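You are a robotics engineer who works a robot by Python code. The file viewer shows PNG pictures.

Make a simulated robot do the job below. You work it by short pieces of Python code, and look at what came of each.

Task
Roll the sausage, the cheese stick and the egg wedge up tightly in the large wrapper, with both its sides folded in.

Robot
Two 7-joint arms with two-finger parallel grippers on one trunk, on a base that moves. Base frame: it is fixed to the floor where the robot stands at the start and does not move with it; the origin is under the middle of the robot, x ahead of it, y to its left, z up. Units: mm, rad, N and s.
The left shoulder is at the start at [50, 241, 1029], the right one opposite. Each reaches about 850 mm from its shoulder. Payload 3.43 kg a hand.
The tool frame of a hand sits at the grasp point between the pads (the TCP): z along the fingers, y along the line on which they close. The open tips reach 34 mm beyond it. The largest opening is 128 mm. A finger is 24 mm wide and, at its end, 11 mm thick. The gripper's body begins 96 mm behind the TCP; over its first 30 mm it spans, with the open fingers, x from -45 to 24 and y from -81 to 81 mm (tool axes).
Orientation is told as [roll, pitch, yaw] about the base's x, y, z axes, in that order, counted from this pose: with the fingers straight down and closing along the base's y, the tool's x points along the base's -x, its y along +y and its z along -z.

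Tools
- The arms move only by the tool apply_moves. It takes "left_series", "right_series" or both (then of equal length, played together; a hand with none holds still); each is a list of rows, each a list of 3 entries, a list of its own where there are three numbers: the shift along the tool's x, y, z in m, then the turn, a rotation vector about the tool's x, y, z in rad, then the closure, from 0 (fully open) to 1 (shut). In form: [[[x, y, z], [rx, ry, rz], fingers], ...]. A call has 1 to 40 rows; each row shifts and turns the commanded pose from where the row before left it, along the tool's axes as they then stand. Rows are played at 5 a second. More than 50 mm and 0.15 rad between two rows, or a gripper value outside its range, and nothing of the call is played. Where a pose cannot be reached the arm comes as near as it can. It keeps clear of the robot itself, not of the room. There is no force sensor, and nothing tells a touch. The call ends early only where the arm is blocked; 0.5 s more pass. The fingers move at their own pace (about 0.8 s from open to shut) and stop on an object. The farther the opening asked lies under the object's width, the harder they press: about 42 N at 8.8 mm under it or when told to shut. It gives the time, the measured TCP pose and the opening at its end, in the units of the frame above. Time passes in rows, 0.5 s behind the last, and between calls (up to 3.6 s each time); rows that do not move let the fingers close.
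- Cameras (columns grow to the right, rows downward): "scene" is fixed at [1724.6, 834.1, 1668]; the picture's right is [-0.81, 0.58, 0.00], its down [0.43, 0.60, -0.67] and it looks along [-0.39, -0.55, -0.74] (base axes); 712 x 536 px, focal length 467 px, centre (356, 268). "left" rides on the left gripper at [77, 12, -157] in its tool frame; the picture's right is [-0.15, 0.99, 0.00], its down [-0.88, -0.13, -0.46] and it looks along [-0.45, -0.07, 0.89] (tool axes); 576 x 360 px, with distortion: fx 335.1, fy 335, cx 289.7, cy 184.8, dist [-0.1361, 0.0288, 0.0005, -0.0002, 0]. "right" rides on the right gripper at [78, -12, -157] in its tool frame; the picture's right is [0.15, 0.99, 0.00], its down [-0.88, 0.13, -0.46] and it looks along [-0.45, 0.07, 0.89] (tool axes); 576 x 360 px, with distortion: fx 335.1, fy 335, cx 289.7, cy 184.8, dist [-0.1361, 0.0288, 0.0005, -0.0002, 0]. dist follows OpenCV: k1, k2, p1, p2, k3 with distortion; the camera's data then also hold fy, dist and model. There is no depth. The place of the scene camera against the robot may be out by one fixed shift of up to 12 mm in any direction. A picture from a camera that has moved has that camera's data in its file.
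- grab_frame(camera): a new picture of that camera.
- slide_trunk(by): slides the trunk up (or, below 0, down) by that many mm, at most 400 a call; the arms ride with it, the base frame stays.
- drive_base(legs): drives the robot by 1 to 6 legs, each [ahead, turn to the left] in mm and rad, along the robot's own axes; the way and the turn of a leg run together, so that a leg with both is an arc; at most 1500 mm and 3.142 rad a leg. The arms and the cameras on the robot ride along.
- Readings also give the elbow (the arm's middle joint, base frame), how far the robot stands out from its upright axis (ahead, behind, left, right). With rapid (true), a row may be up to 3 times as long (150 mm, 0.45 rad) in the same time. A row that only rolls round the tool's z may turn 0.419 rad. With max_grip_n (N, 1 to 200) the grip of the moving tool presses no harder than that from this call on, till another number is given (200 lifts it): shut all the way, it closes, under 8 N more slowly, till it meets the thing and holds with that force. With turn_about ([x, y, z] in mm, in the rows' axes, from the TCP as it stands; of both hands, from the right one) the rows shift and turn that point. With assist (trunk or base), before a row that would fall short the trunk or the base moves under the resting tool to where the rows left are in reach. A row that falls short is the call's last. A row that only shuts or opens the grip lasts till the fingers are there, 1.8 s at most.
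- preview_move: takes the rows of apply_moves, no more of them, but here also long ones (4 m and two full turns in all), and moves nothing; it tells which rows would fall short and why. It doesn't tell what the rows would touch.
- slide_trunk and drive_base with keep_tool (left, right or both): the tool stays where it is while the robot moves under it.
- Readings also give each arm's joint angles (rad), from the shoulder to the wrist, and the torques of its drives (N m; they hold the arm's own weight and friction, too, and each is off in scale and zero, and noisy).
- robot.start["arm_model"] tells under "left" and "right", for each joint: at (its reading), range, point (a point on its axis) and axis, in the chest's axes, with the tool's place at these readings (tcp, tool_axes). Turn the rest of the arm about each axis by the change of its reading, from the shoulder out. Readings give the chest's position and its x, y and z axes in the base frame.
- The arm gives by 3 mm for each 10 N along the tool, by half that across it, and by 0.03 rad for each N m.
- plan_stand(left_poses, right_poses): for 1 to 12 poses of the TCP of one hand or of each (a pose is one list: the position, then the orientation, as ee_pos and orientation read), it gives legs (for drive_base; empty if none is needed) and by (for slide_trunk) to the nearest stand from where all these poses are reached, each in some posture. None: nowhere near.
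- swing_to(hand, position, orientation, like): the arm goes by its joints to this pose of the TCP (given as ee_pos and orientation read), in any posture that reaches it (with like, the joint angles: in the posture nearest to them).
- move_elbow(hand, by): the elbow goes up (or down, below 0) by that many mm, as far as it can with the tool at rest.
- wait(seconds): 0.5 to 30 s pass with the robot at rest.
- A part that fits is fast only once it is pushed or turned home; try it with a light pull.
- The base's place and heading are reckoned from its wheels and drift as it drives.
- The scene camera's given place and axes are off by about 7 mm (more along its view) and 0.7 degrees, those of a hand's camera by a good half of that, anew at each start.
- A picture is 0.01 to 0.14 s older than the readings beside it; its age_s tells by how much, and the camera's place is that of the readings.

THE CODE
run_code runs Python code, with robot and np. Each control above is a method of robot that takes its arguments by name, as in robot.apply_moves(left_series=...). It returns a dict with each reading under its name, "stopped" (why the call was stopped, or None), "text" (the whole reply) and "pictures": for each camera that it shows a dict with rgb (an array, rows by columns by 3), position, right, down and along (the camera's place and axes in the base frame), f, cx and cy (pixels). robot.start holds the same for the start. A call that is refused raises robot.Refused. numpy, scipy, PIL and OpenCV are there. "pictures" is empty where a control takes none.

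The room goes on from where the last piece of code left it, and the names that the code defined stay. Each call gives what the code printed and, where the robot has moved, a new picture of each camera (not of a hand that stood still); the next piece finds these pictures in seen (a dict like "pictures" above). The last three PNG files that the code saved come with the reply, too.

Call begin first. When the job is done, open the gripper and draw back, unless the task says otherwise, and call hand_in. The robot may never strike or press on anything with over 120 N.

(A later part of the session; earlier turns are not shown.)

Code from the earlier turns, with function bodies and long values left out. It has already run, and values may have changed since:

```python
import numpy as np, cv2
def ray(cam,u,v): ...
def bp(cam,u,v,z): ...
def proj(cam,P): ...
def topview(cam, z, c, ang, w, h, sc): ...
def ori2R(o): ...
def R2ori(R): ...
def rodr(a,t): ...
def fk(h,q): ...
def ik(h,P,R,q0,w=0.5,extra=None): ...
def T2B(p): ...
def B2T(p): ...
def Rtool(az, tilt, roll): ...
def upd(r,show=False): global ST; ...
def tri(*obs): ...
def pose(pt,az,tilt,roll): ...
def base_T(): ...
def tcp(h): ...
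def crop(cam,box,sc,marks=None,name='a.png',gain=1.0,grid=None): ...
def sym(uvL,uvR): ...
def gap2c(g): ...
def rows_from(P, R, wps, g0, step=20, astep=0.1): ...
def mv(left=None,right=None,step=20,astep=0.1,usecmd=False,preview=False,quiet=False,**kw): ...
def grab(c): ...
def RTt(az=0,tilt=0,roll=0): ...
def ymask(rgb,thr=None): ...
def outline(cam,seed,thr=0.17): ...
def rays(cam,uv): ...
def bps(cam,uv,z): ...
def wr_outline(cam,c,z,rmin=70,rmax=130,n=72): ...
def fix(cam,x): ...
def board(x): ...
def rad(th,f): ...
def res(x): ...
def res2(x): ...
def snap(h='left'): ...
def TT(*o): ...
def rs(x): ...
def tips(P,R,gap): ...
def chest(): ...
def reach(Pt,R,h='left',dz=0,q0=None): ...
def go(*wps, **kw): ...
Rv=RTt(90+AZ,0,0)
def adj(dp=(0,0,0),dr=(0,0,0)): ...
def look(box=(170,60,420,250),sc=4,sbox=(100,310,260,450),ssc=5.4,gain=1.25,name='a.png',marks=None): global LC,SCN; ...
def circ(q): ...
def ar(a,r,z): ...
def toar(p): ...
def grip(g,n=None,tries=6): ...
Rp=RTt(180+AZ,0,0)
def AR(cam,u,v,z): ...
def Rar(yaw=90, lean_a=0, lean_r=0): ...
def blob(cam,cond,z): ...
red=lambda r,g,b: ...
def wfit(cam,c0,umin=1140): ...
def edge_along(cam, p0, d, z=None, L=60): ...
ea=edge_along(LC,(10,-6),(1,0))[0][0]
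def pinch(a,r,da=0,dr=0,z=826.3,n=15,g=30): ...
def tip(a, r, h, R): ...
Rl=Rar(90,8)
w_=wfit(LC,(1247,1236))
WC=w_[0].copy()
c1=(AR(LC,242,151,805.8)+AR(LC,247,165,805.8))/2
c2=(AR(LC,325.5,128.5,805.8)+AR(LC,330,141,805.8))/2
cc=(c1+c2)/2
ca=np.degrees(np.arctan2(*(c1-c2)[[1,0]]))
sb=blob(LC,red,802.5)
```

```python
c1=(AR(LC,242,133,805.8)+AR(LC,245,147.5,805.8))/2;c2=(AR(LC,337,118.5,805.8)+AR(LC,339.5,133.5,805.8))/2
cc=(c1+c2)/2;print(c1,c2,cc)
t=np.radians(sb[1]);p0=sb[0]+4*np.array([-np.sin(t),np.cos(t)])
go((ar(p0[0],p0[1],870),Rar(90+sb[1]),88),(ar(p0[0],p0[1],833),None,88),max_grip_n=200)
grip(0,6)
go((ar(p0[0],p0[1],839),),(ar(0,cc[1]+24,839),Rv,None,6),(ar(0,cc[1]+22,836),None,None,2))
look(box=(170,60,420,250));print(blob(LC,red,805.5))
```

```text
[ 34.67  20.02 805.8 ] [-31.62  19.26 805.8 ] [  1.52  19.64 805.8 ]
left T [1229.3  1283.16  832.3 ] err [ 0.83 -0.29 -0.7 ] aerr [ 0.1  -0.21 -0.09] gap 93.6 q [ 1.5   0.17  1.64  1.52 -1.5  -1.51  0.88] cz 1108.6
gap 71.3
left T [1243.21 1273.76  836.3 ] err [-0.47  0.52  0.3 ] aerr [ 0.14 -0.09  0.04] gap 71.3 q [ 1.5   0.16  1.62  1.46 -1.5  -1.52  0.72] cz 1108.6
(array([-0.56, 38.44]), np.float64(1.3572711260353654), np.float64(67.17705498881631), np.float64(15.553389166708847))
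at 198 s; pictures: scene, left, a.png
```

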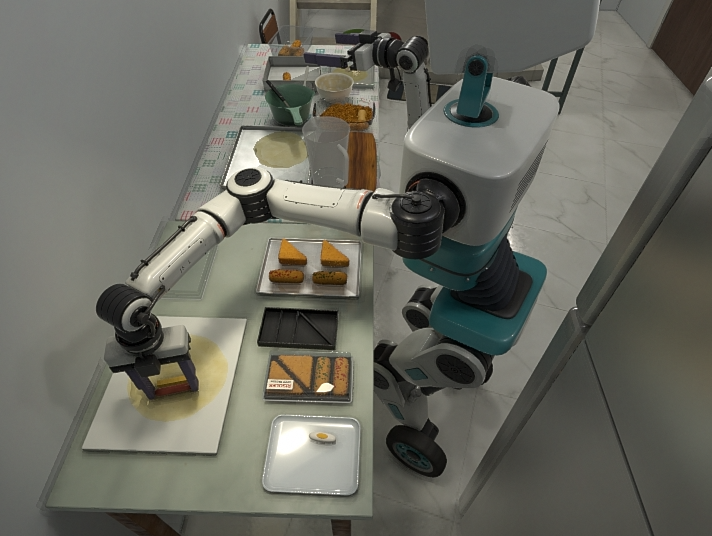

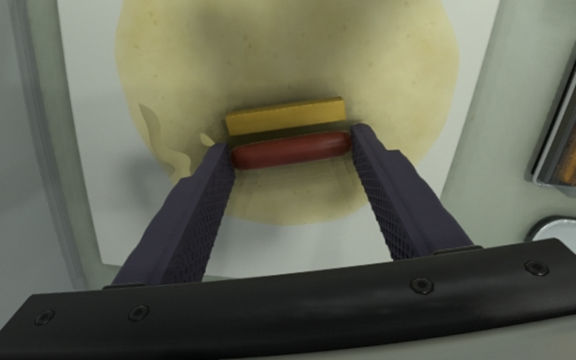

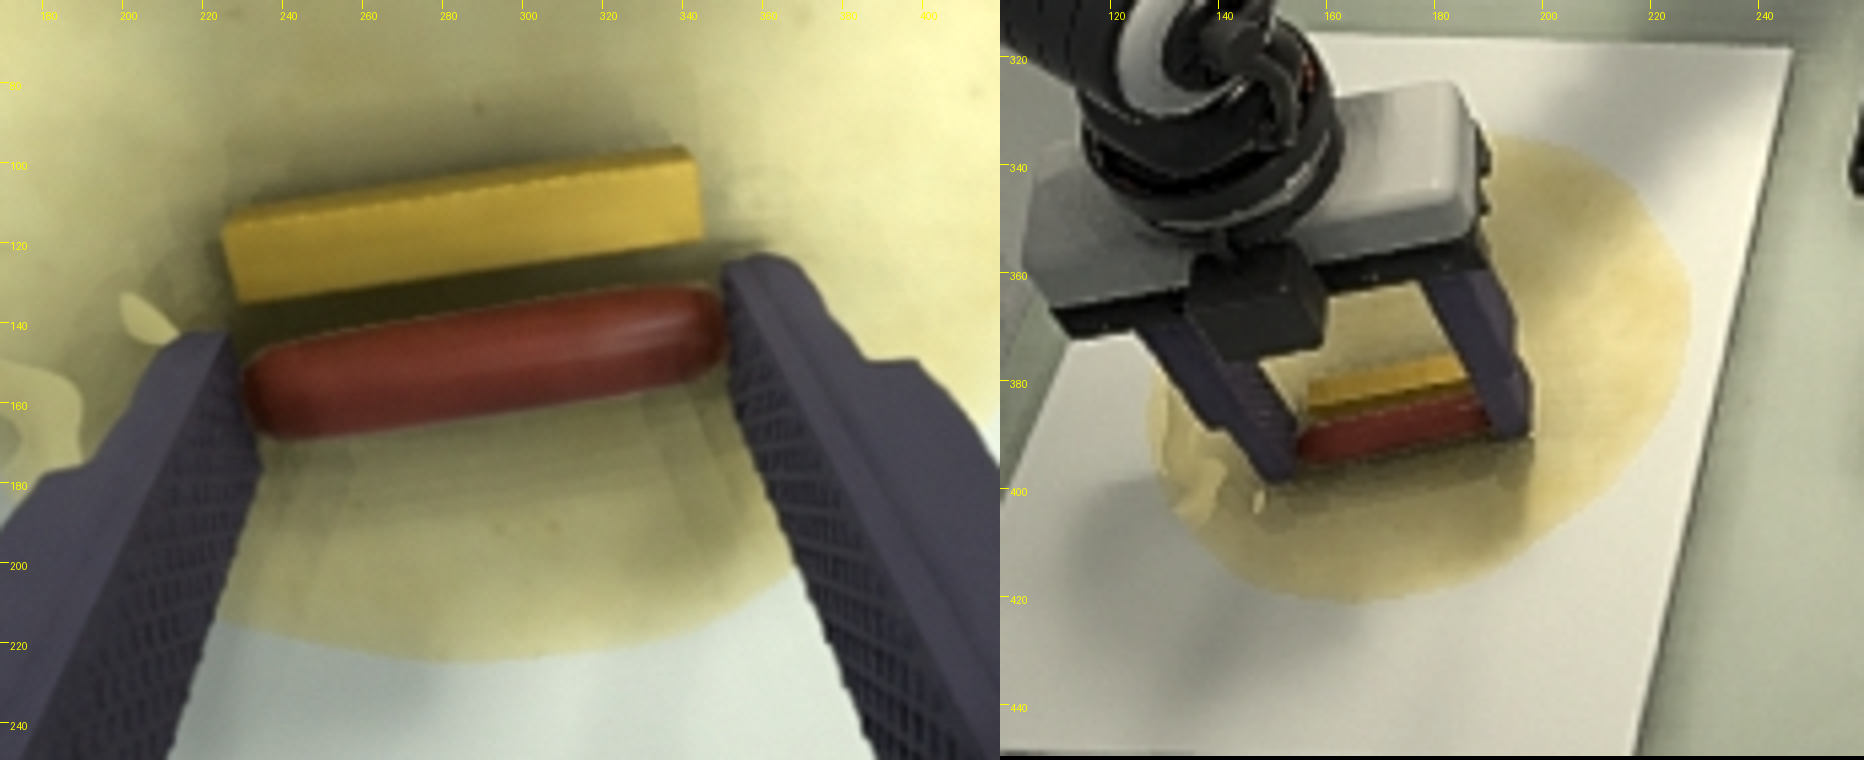

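```python
r0=cc[1]+22-4.6
go((ar(0.8,r0,835),Rar(89.5),None,3),(ar(0.8,r0,834),None,None,2),(None,None,76,1),(None,None,86,3),(ar(0.8,r0,880),None,86))
look(box=(170,40,420,230),name='b.png');sb=blob(LC,red,802.5);print(sb)
Re=RTt(171.5,0,0)
go(([950,1362,885],Re,32),step=30,max_grip_n=200);go(([950,1362,845],))
look(box=(170,40,420,230),sbox=(230,390,390,530),marks=[T2B([974.8,1358,792]),T2B([924.5,1365.4,792])])
```

```text
left T [1245.56 1269.01  880.6 ] err [0.14 0.11 0.6 ] aerr [ 0.2  -0.13  0.03] gap 85.9 q [ 1.56  0.15  1.54  1.47 -1.56 -1.6   0.72] cz 1108.6
(array([ 2.67, 36.87]), np.float64(0.9426671272766792), np.float64(71.46747043201435), np.float64(13.895996469160444))
left T [ 951.62 1362.45  886.  ] err [1.62 0.45 1.  ] aerr [-0.16 -0.32 -0.13] gap 32.0 q [ 1.58  0.43  1.54  2.29 -1.59 -1.59  0.85] cz 1112.7
left T [ 951.44 1363.19  845.2 ] err [1.44 1.19 0.2 ] aerr [-0.16 -0.27 -0.13] gap 32.0 q [ 1.54  0.43  1.69  2.28 -1.48 -1.51  0.84] cz 1112.7
at 205 s; pictures: scene, left, b.png, a.png
```

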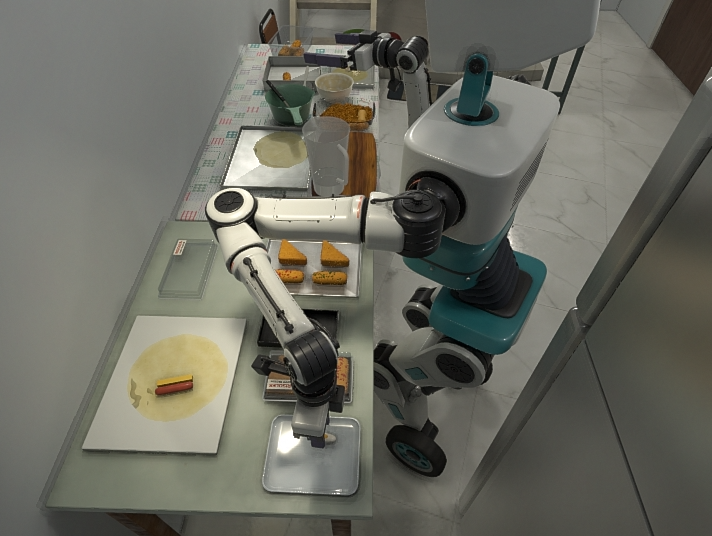

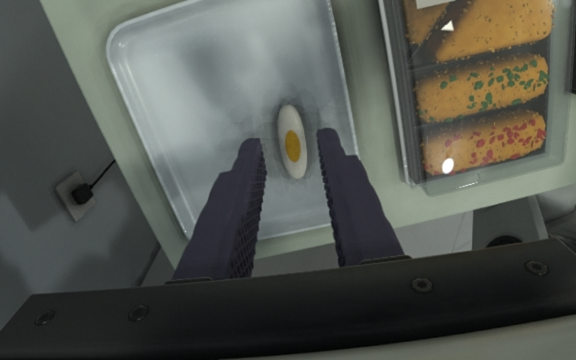

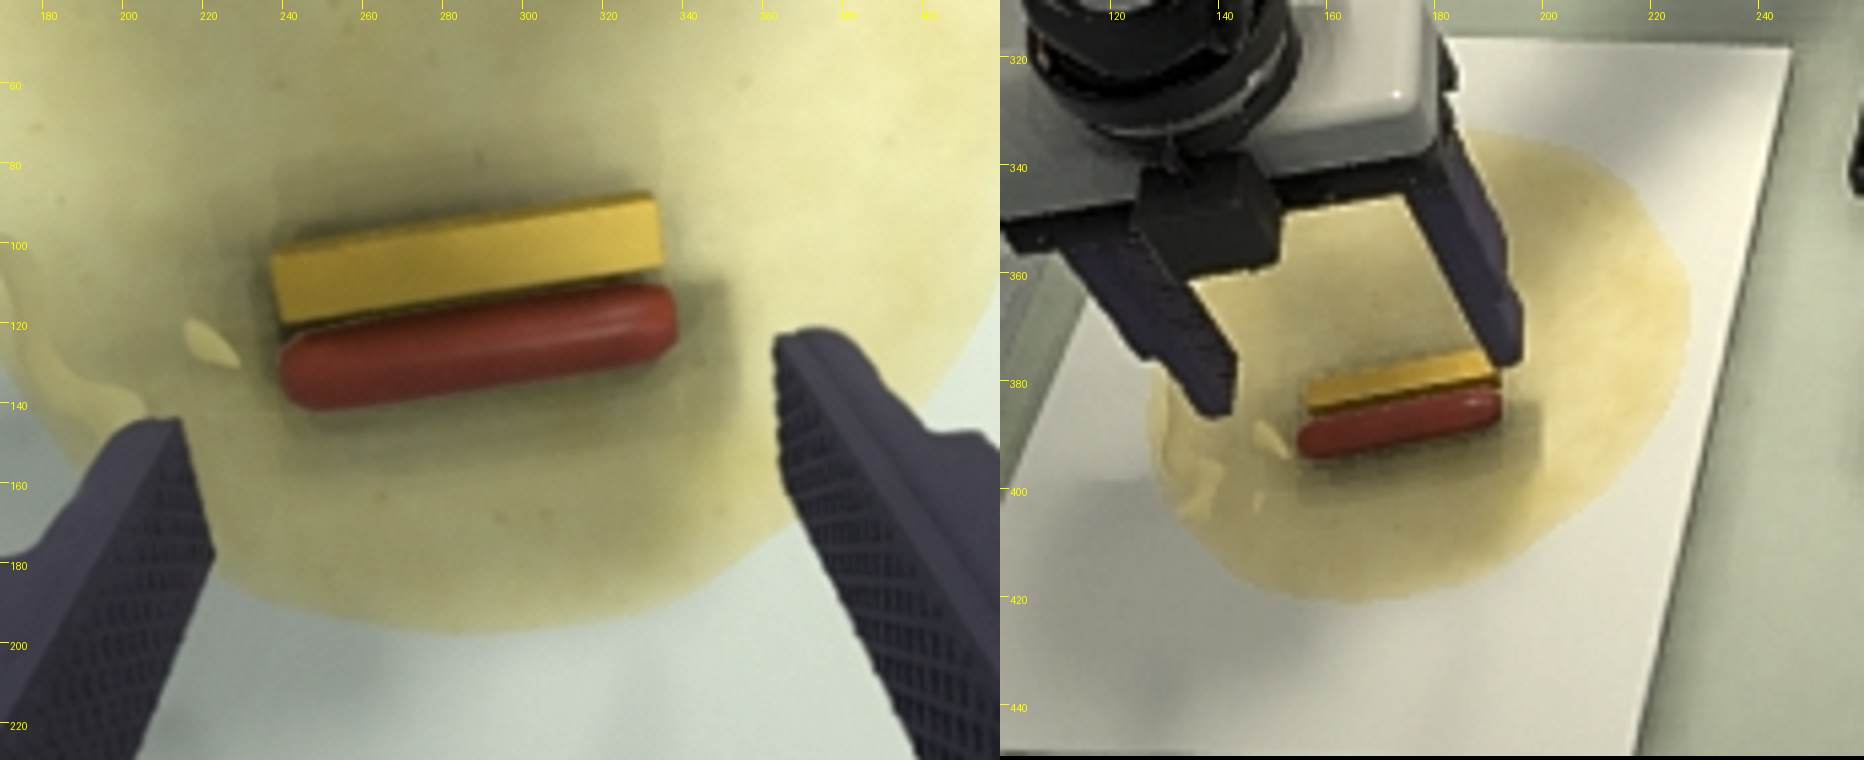

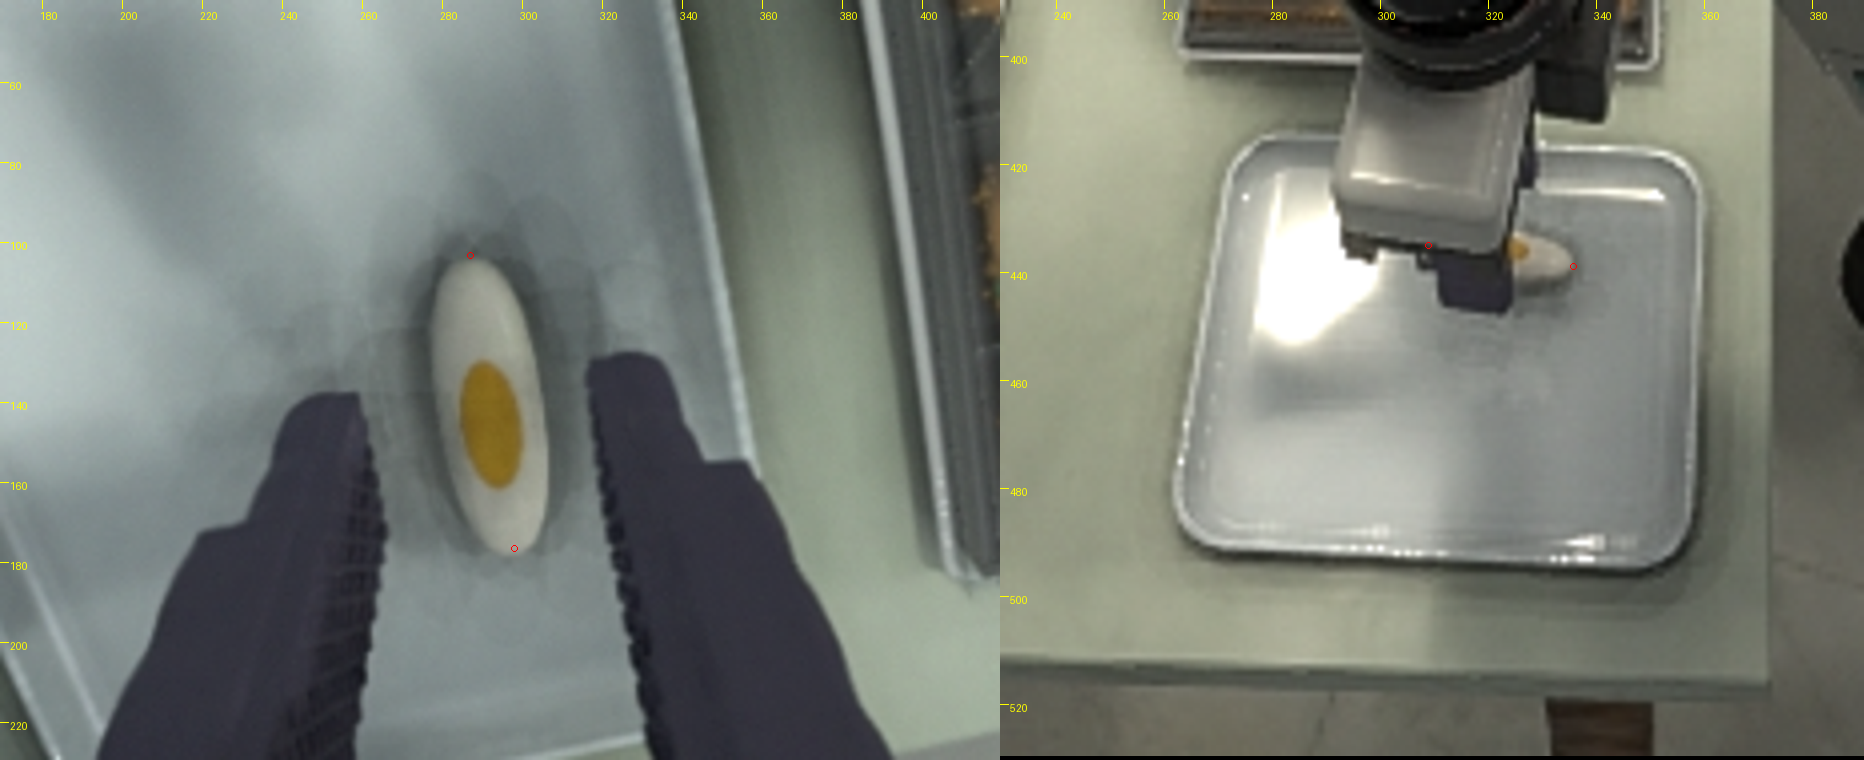

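```python
e1=B2T(bp(LC,287,103.5,790.5));e2=B2T(bp(LC,298,178,790.5));ec=(e1+e2)/2;print(e1,e2)
go(([ec[0]-0.7,ec[1]-0.7,830],),([ec[0]-0.7,ec[1]-0.7,822],None,None,3))
grip(0,5)
go(([ec[0],ec[1],885],))
go((ar(1.5,21,885),Rp),step=25);go((ar(1.5,21,851),))
look(box=(190,60,400,250))
```

```text
[ 974.33 1358.2   790.5 ] [ 922.78 1365.92  790.5 ]
left T [ 948.78 1362.06  820.3 ] err [ 0.93  0.7  -1.7 ] aerr [-0.03 -0.17 -0.13] gap 32.0 q [ 1.52  0.44  1.78  2.28 -1.41 -1.46  0.83] cz 1112.7
gap 16.1
left T [ 948.16 1362.71  886.3 ] err [-0.4   0.66  1.3 ] aerr [ 0.04 -0.12 -0.13] gap 16.1 q [ 1.59  0.43  1.54  2.29 -1.6  -1.58  0.84] cz 1112.7
left T [1249.66 1254.17  886.  ] err [0.22 0.82 1.  ] aerr [ 0.1  -0.21 -0.17] gap 16.1 q [ 1.56  0.12  1.53  1.47 -1.56 -1.6   2.33] cz 1112.7
left T [1250.09 1253.11  851.5 ] err [ 0.64 -0.24  0.5 ] aerr [ 0.1  -0.21 -0.29] gap 16.1 q [ 1.51  0.12  1.58  1.46 -1.5  -1.55  2.33] cz 1112.7
at 214 s; pictures: scene, left, a.png
```

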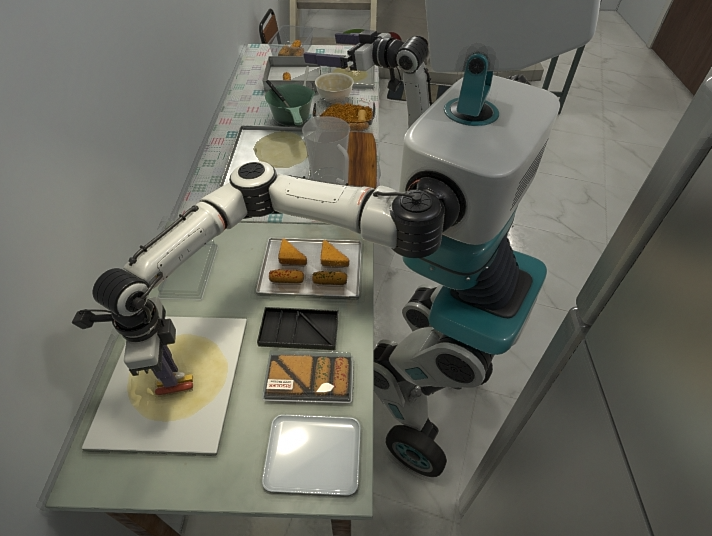

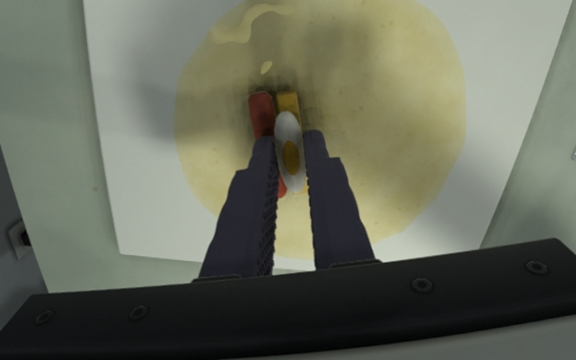

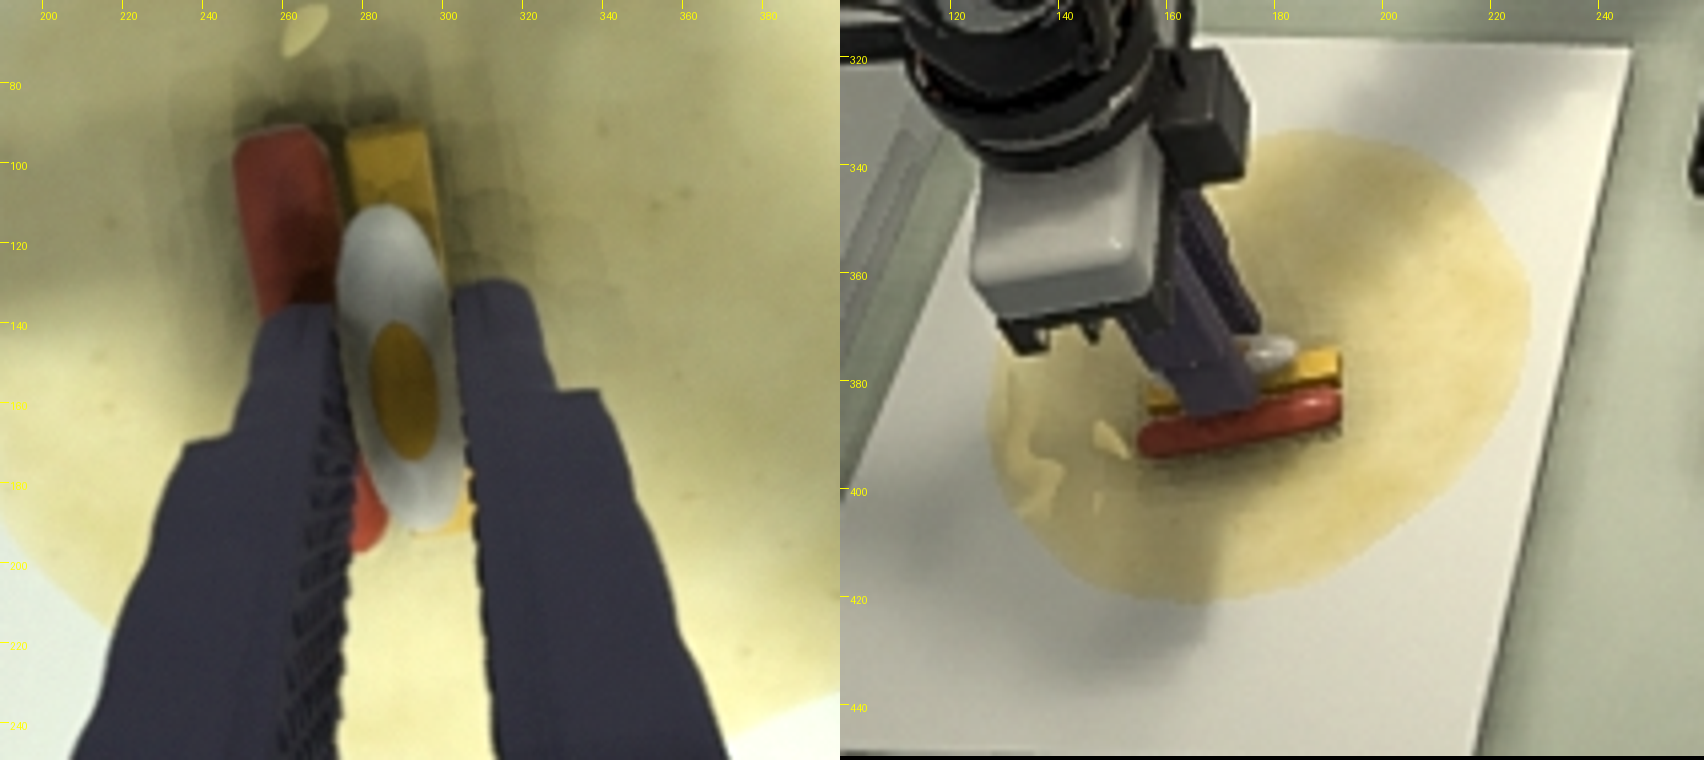

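```python
go((ar(1.5,23,848),None,None,2),(ar(1.5,23,845),None,None,3),(None,None,19,1),(None,None,28,4),(ar(1.5,23,885),None,28))
go((ar(-10,-5,890),Rv,128),max_grip_n=200,astep=0.14)
look(box=(110,0,470,260),sc=3)
w_=wfit(LC,WC);print(w_,toar(np.append(w_[0],0)),blob(LC,red,802.5))
for r_ in(0,10,20,30): print(edge_along(LC,(60,r_),(1,0)),edge_along(LC,(-60,r_),(-1,0)))
print(edge_along(LC,(0,60),(0,1)))
```

```text
left T [1248.8  1255.15  885.7 ] err [-0.23 -0.16  0.7 ] aerr [ 0.01 -0.35 -0.29] gap 28.4 q [ 1.55  0.13  1.52  1.47 -1.55 -1.61  2.32] cz 1112.7
left T [1243.52 1225.04  890.2 ] err [-0.08 -0.49  0.2 ] aerr [-0.07 -0.25 -0.41] gap 128.0 q [ 1.58  0.04  1.53  1.54 -1.57 -1.61  0.77] cz 1111.6
(array([1251.6 , 1234.01]), 55, np.float64(1.5319773194823736)) [-0.41  1.63  0.  ] (array([ 2.18, 37.06]), np.float64(1.7406599372362133), np.float64(71.20306495825838), np.float64(13.73282495956051))
(array([95.25,  0.  ]), 0.15) (array([-101.75,    0.  ]), 0.15)
(array([81.75, 10.  ]), 0.34) (array([-93.,  10.]), 0.32)
(array([81.75, 20.  ]), 0.32) (array([-93.25,  20.  ]), 0.31)
(array([82., 30.]), 0.33) (array([-93.25,  30.  ]), 0.33)
(array([ 0.  , 99.75]), 0.13)
at 220 s; pictures: scene, left, a.png
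```

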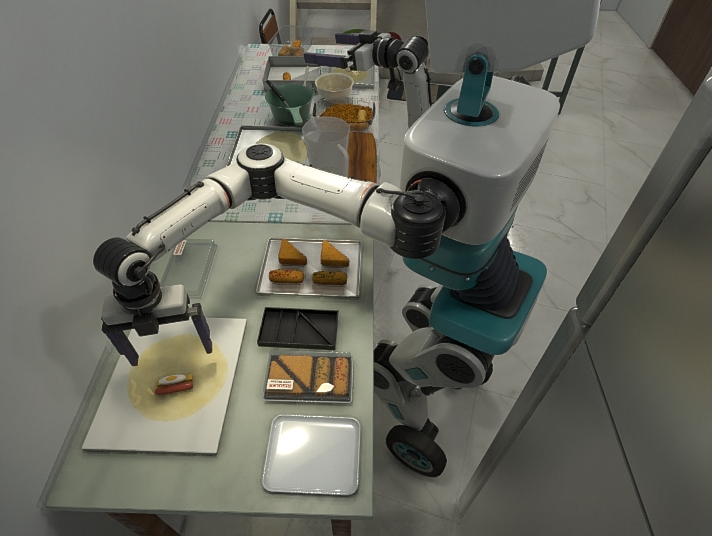

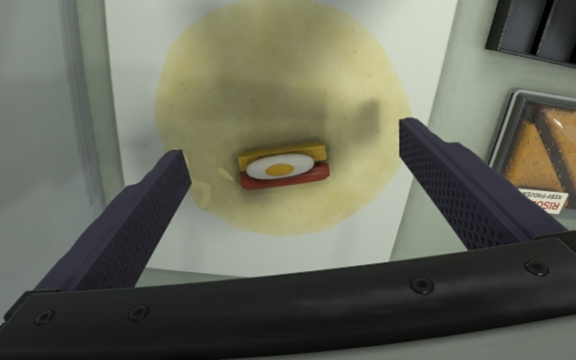

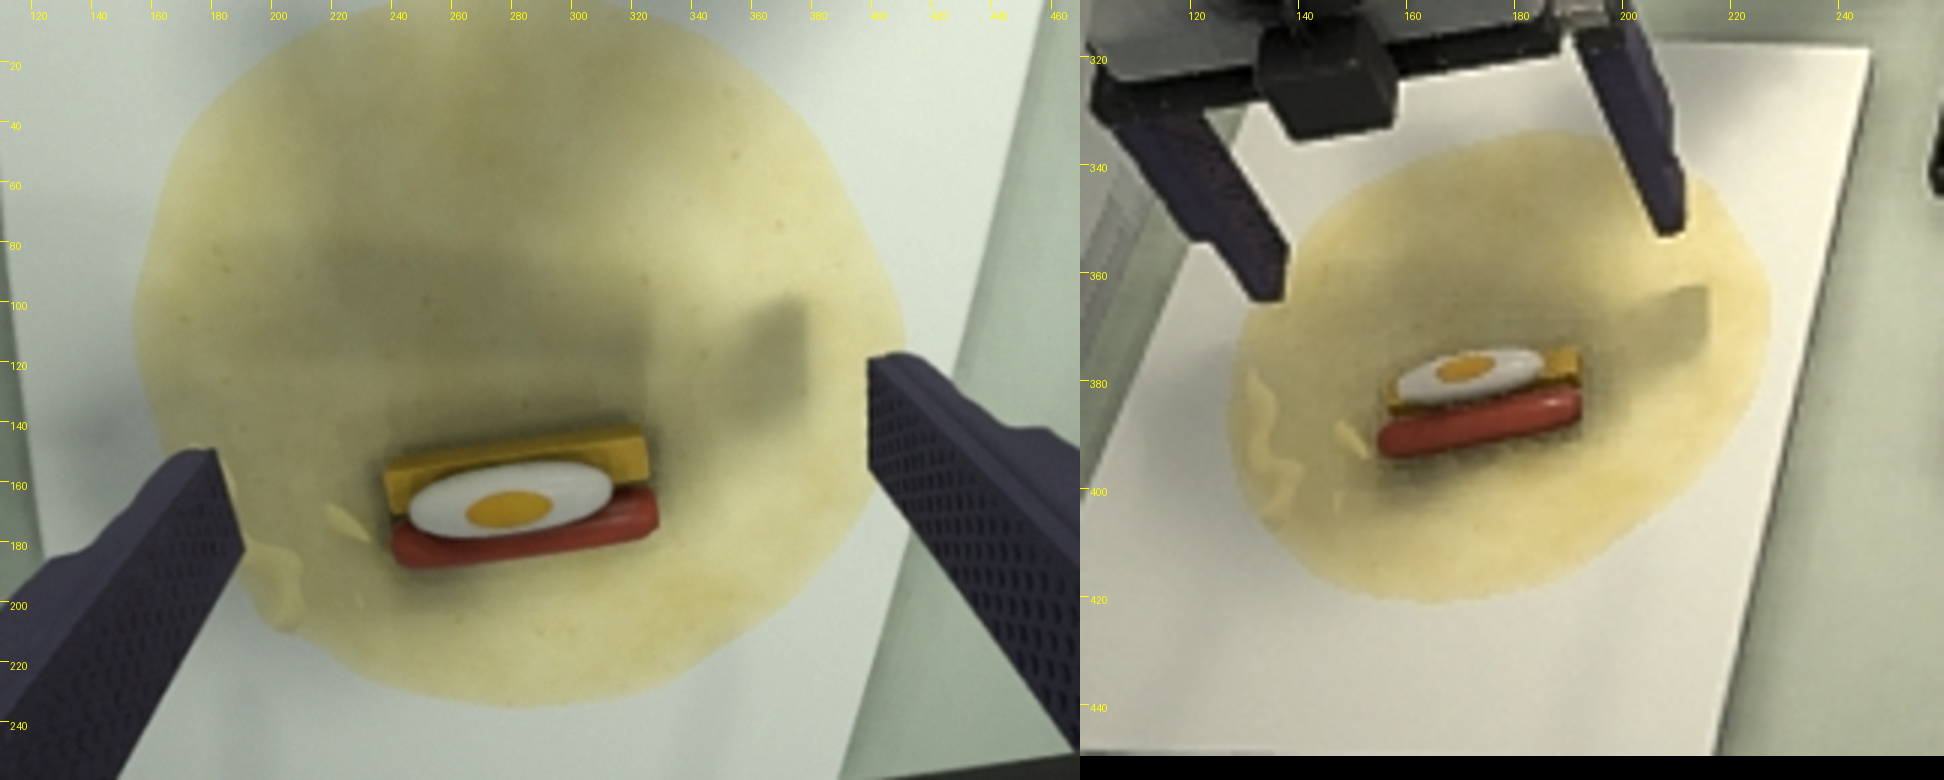

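```python
grip(30,200)
go((ar(-89.5,3,870),Rv,30),(ar(-89.5,3,833),))
look(name='b.png')
pinch(-89.5,3,da=7)
look()
```

```text
gap 29.9
left T [1165.23 1216.73  833.6 ] err [ 1.05 -0.1   0.6 ] aerr [-0.07 -0.25 -0.41] gap 29.9 q [ 1.47 -0.12  1.62  1.89 -1.45 -1.54  0.57] cz 1111.6
left T [1170.84 1218.1   834.9 ] err [-0.18 -0.19  1.6 ] aerr [ 0.01 -0.35 -0.24] gap 2.5 q [ 1.49 -0.1   1.62  1.86 -1.47 -1.54  0.59] cz 1108.7
at 236 s; pictures: scene, left, b.png, a.png
```

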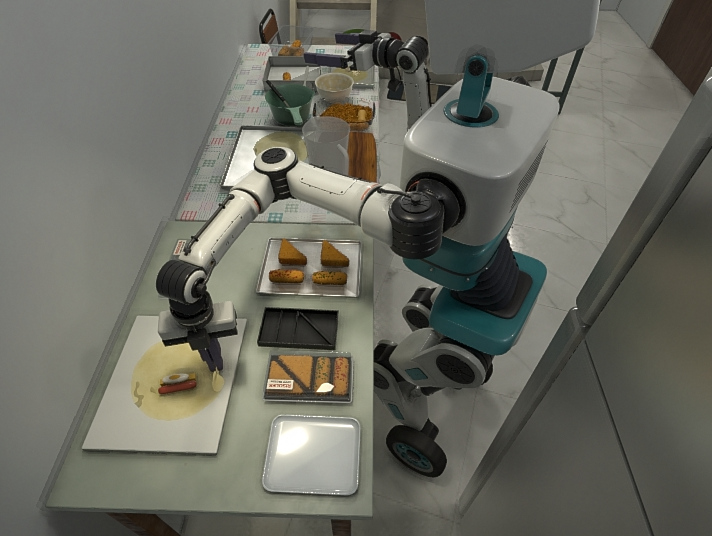

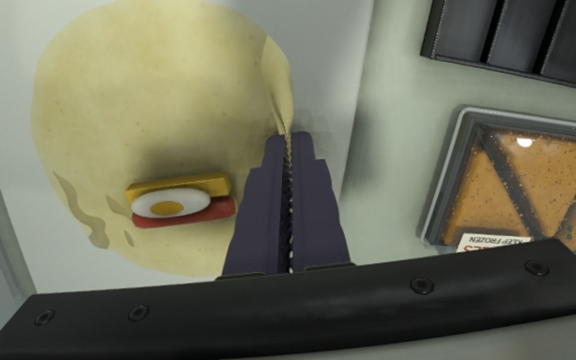

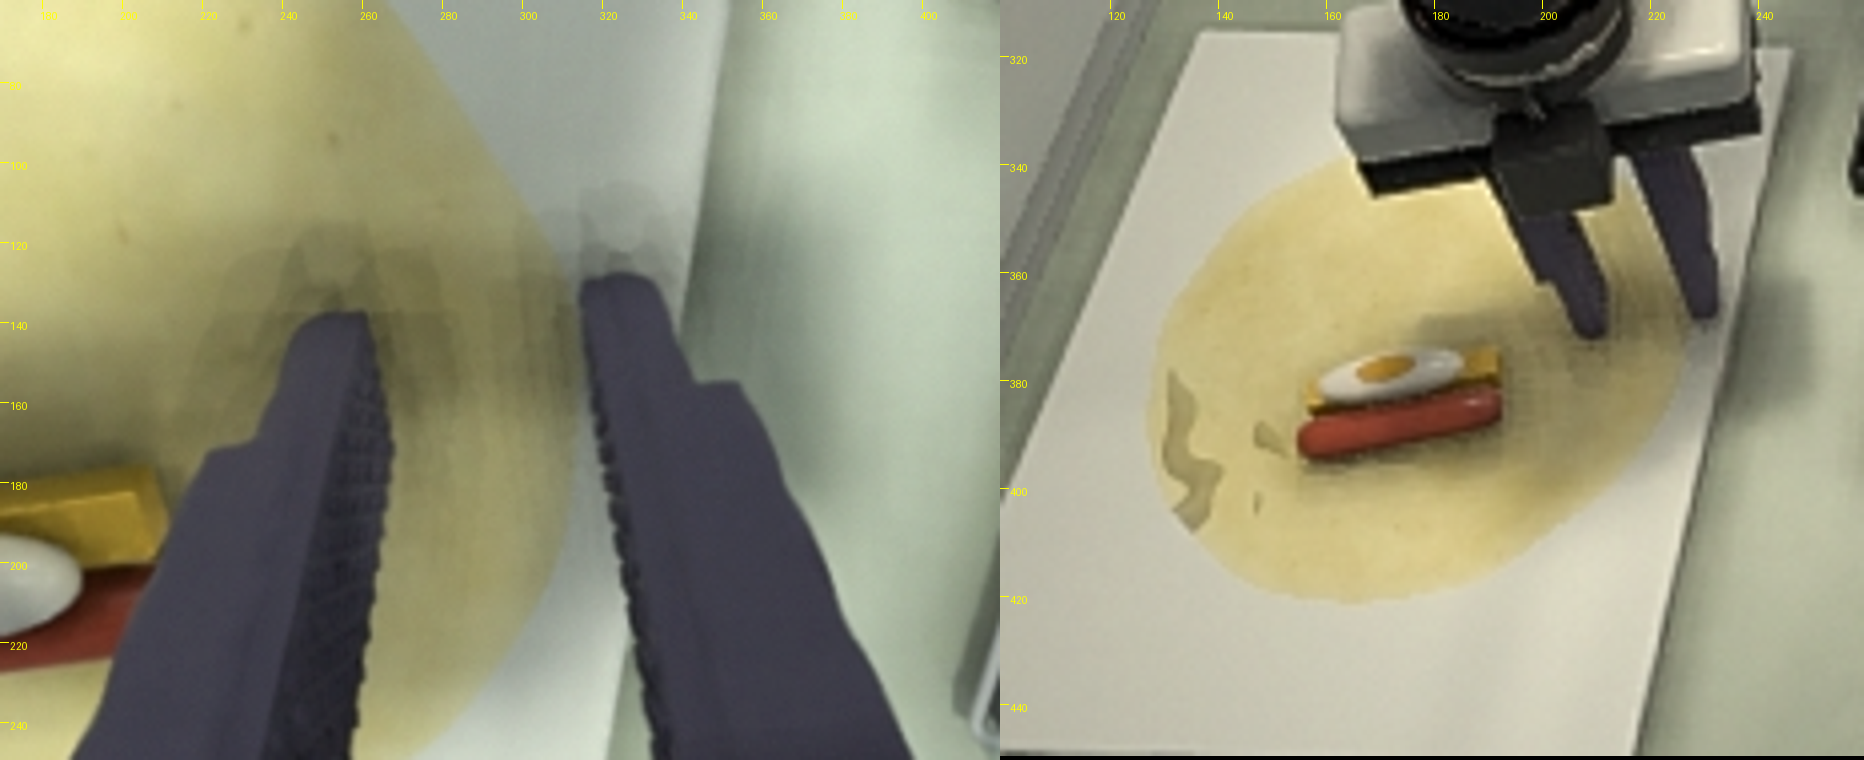

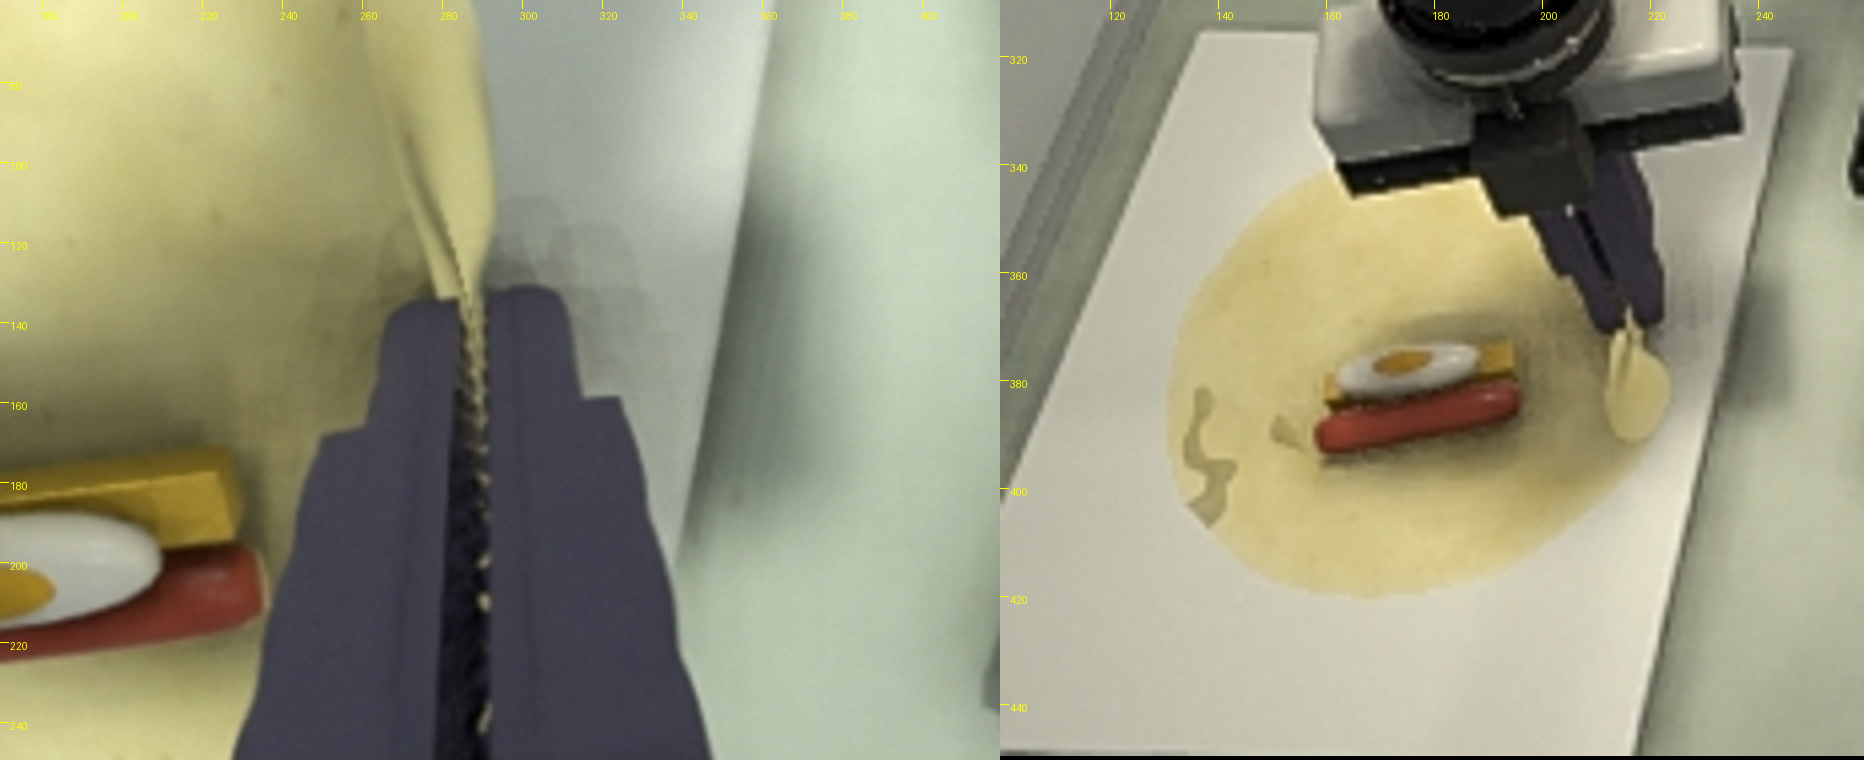

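```python
def tp(a,r,h,R,g=None,n=3): return (tip(a,r,h,R),R,g,n)
go(tp(-77,3,19,Rar(90,0)),tp(-68,3,30,Rar(90,-4)),tp(-55,3,37,Rar(90,-9)),tp(-40,3,39,Rar(90,-14)))
look(box=(130,0,430,260),sc=3.2)
```

```text
left T [1220.68 1228.67  866.5 ] err [ 0.04 -0.16  1.31] aerr [-0.06  0.02 -0.13] gap 2.5 q [ 1.53  0.15  1.57  1.34 -1.69 -1.76  0.85] cz 1108.7
at 238 s; pictures: scene, left, a.png
```

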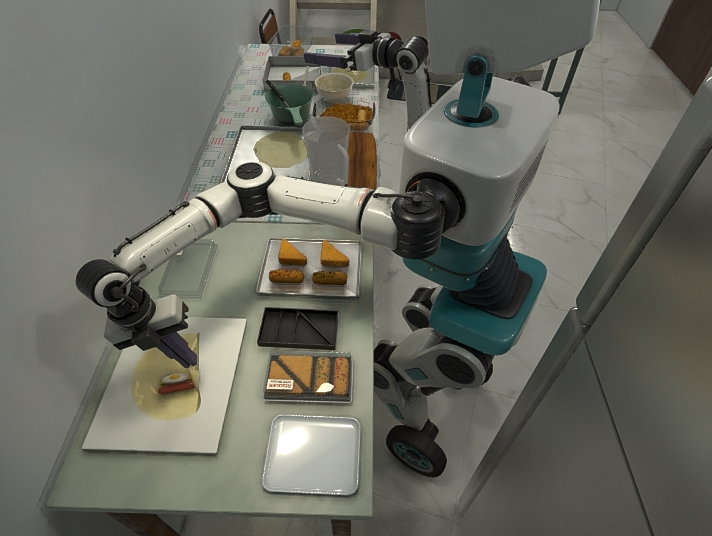

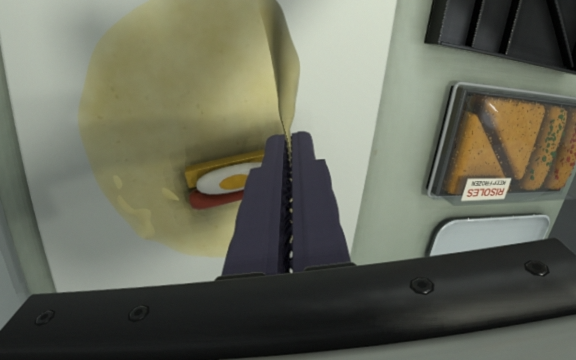

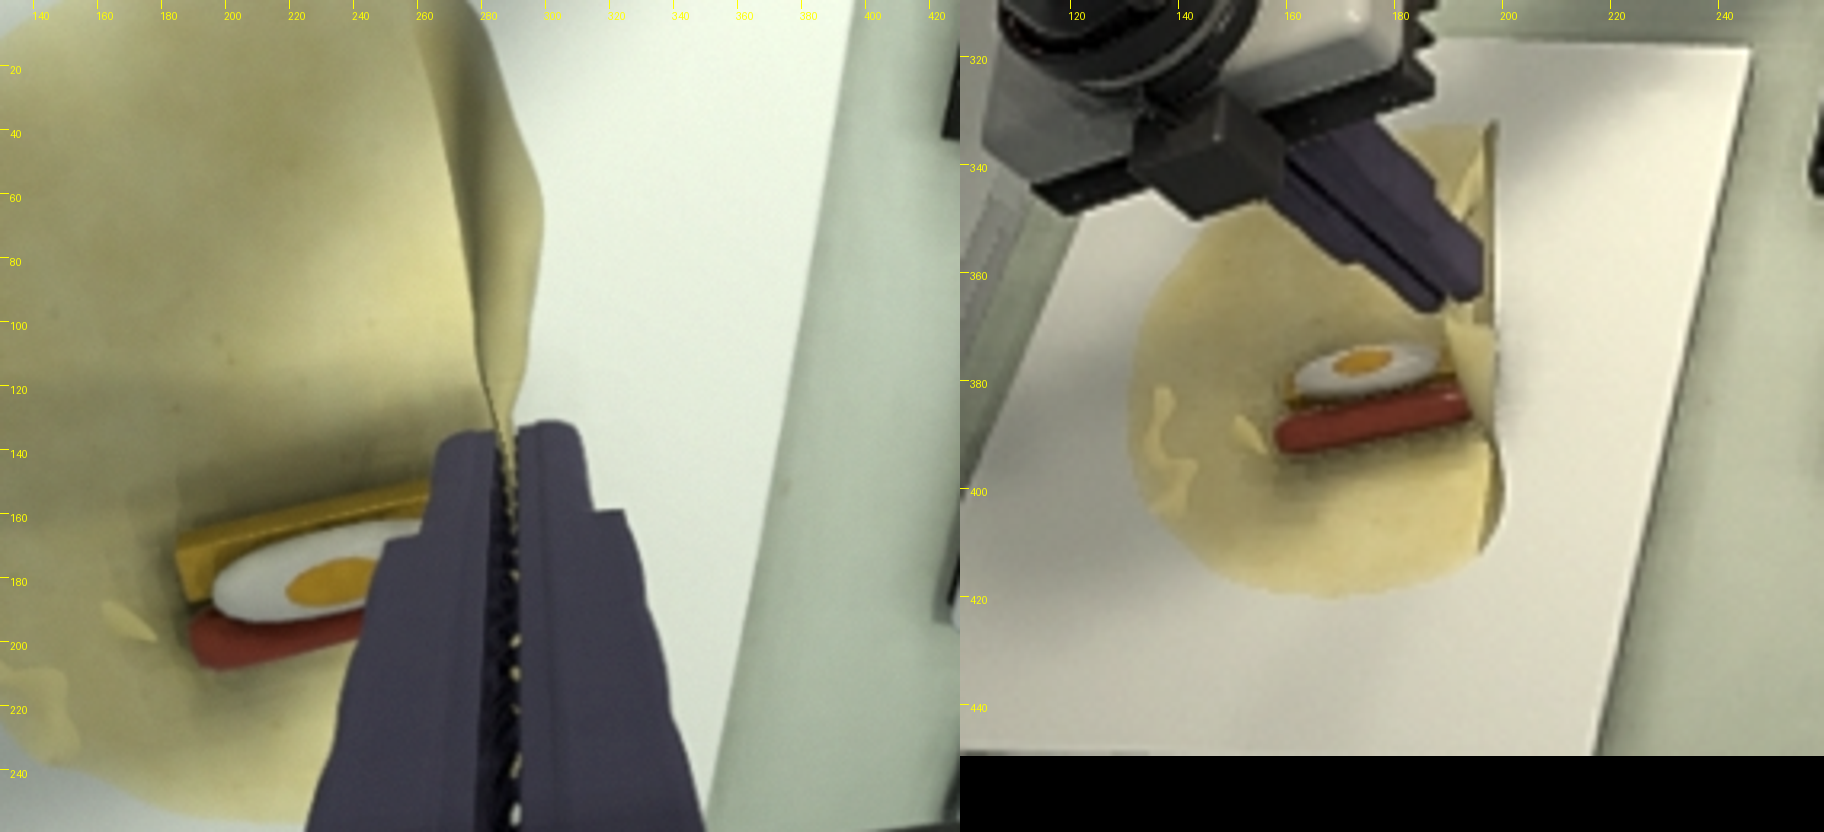

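```python
go(tp(-28,3,36,Rar(90,-18)),tp(-18,3,31,Rar(90,-22)),tp(-11,3,28,Rar(90,-24)))
look(box=(160,0,460,260),sc=3.2)
P,R=tcp('left');print('wrist',B2T(P-236*R[:,2]),'housing',B2T(P+R@[0,-75,-130]))
```

```text
left T [1253.74 1235.55  852.8 ] err [-0.74 -0.47  0.54] aerr [ 0.14 -0.37 -0.3 ] gap 2.5 q [ 1.49  0.4   1.61  0.81 -1.71 -1.89  1.11] cz 1108.7
wrist [1346.33 1254.51 1069.05] housing [1372.04 1259.96  941.89]
at 241 s; pictures: scene, left, a.png
```

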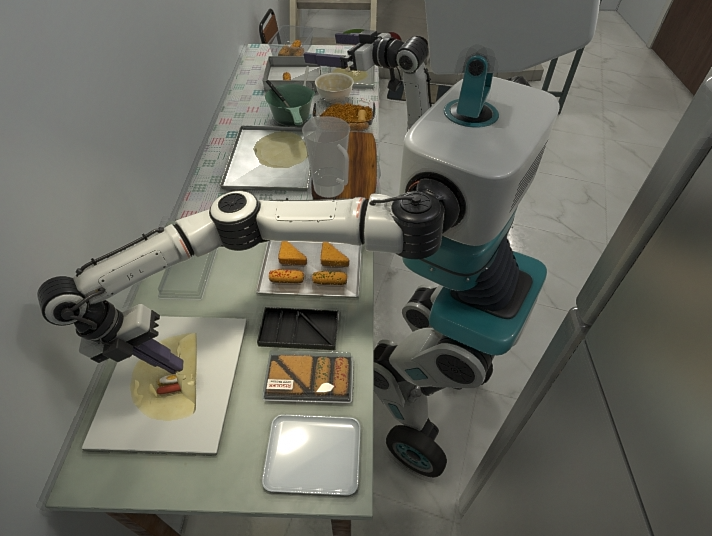

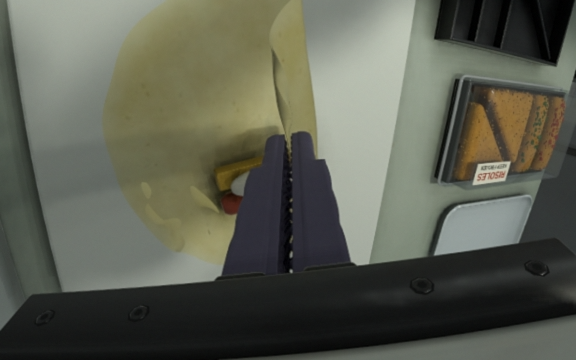

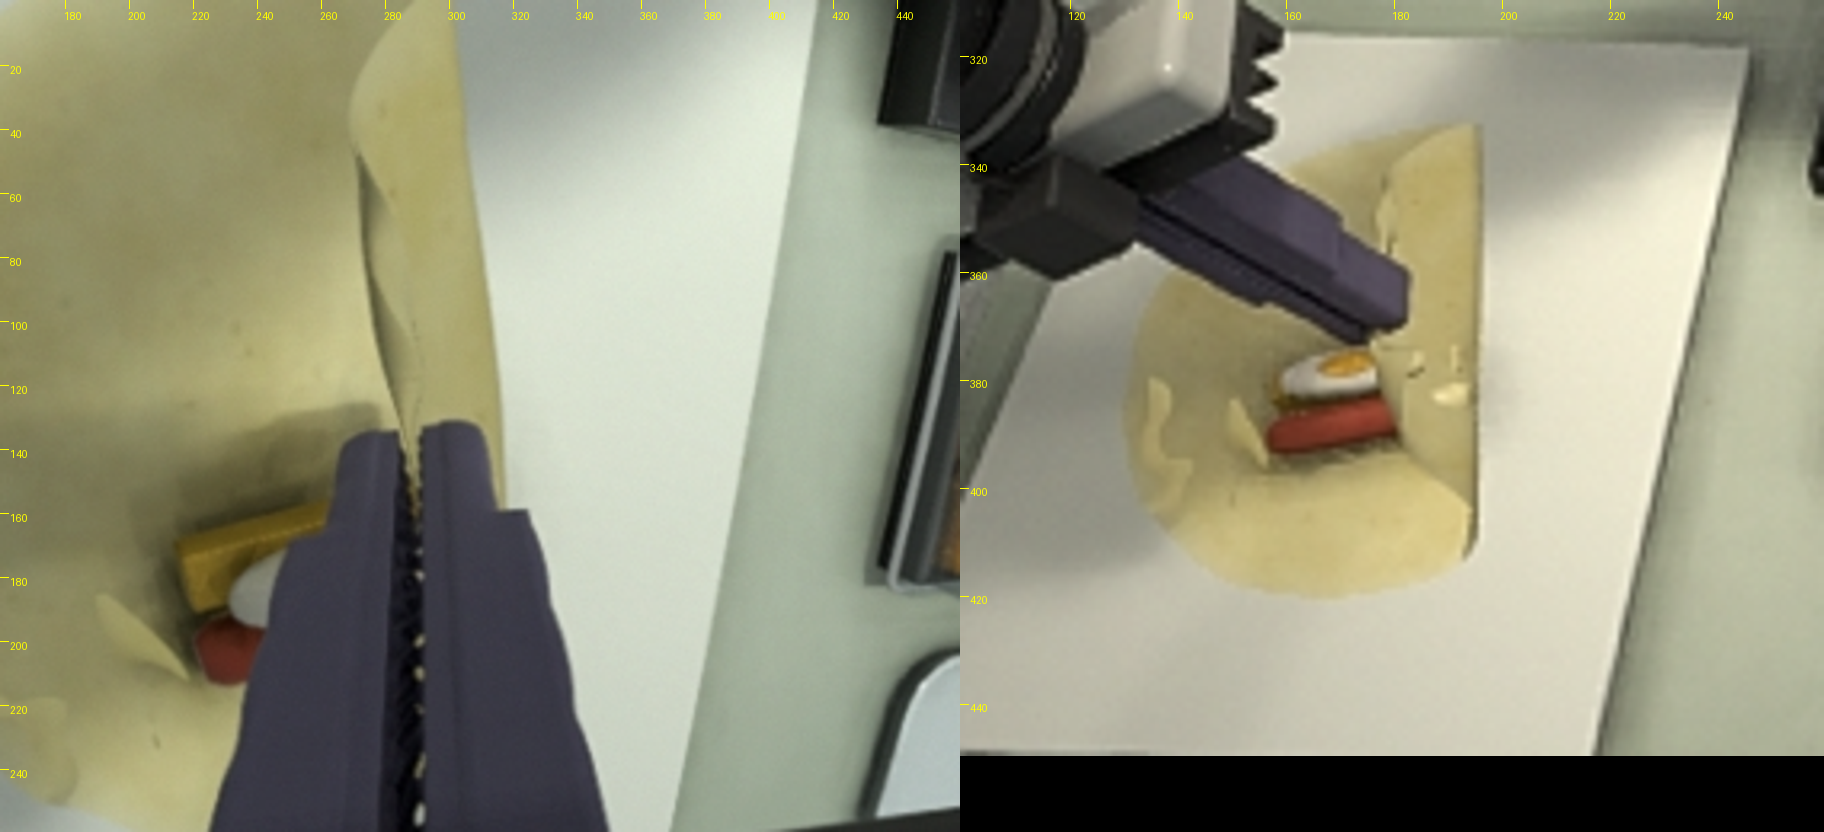

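```python
go(tp(-11,3,28,Rar(90,-23),6,1),tp(-10,3,29,Rar(90,-22),20,3),tp(5,3,31,Rar(90,-14),22,3),tp(25,3,33,Rar(90,-6),22,4),tp(25,3,60,Rv,22,2))
go((ar(-10,-5,890),Rv,128),max_grip_n=200)
look(box=(110,0,470,260),sc=3)
```

```text
left T [1275.34 1240.01  887.3 ] err [-0.83 -0.62  0.1 ] aerr [-0.22 -0.05 -0.19] gap 20.6 q [ 1.59  0.15  1.54  1.34 -1.58 -1.6   0.86] cz 1108.9
left T [1242.96 1226.11  891.2 ] err [-0.64  0.58  1.2 ] aerr [-0.05 -0.3  -0.24] gap 127.9 q [ 1.59  0.04  1.55  1.54 -1.59 -1.59  0.77] cz 1112.3
at 245 s; pictures: scene, left, a.png
```

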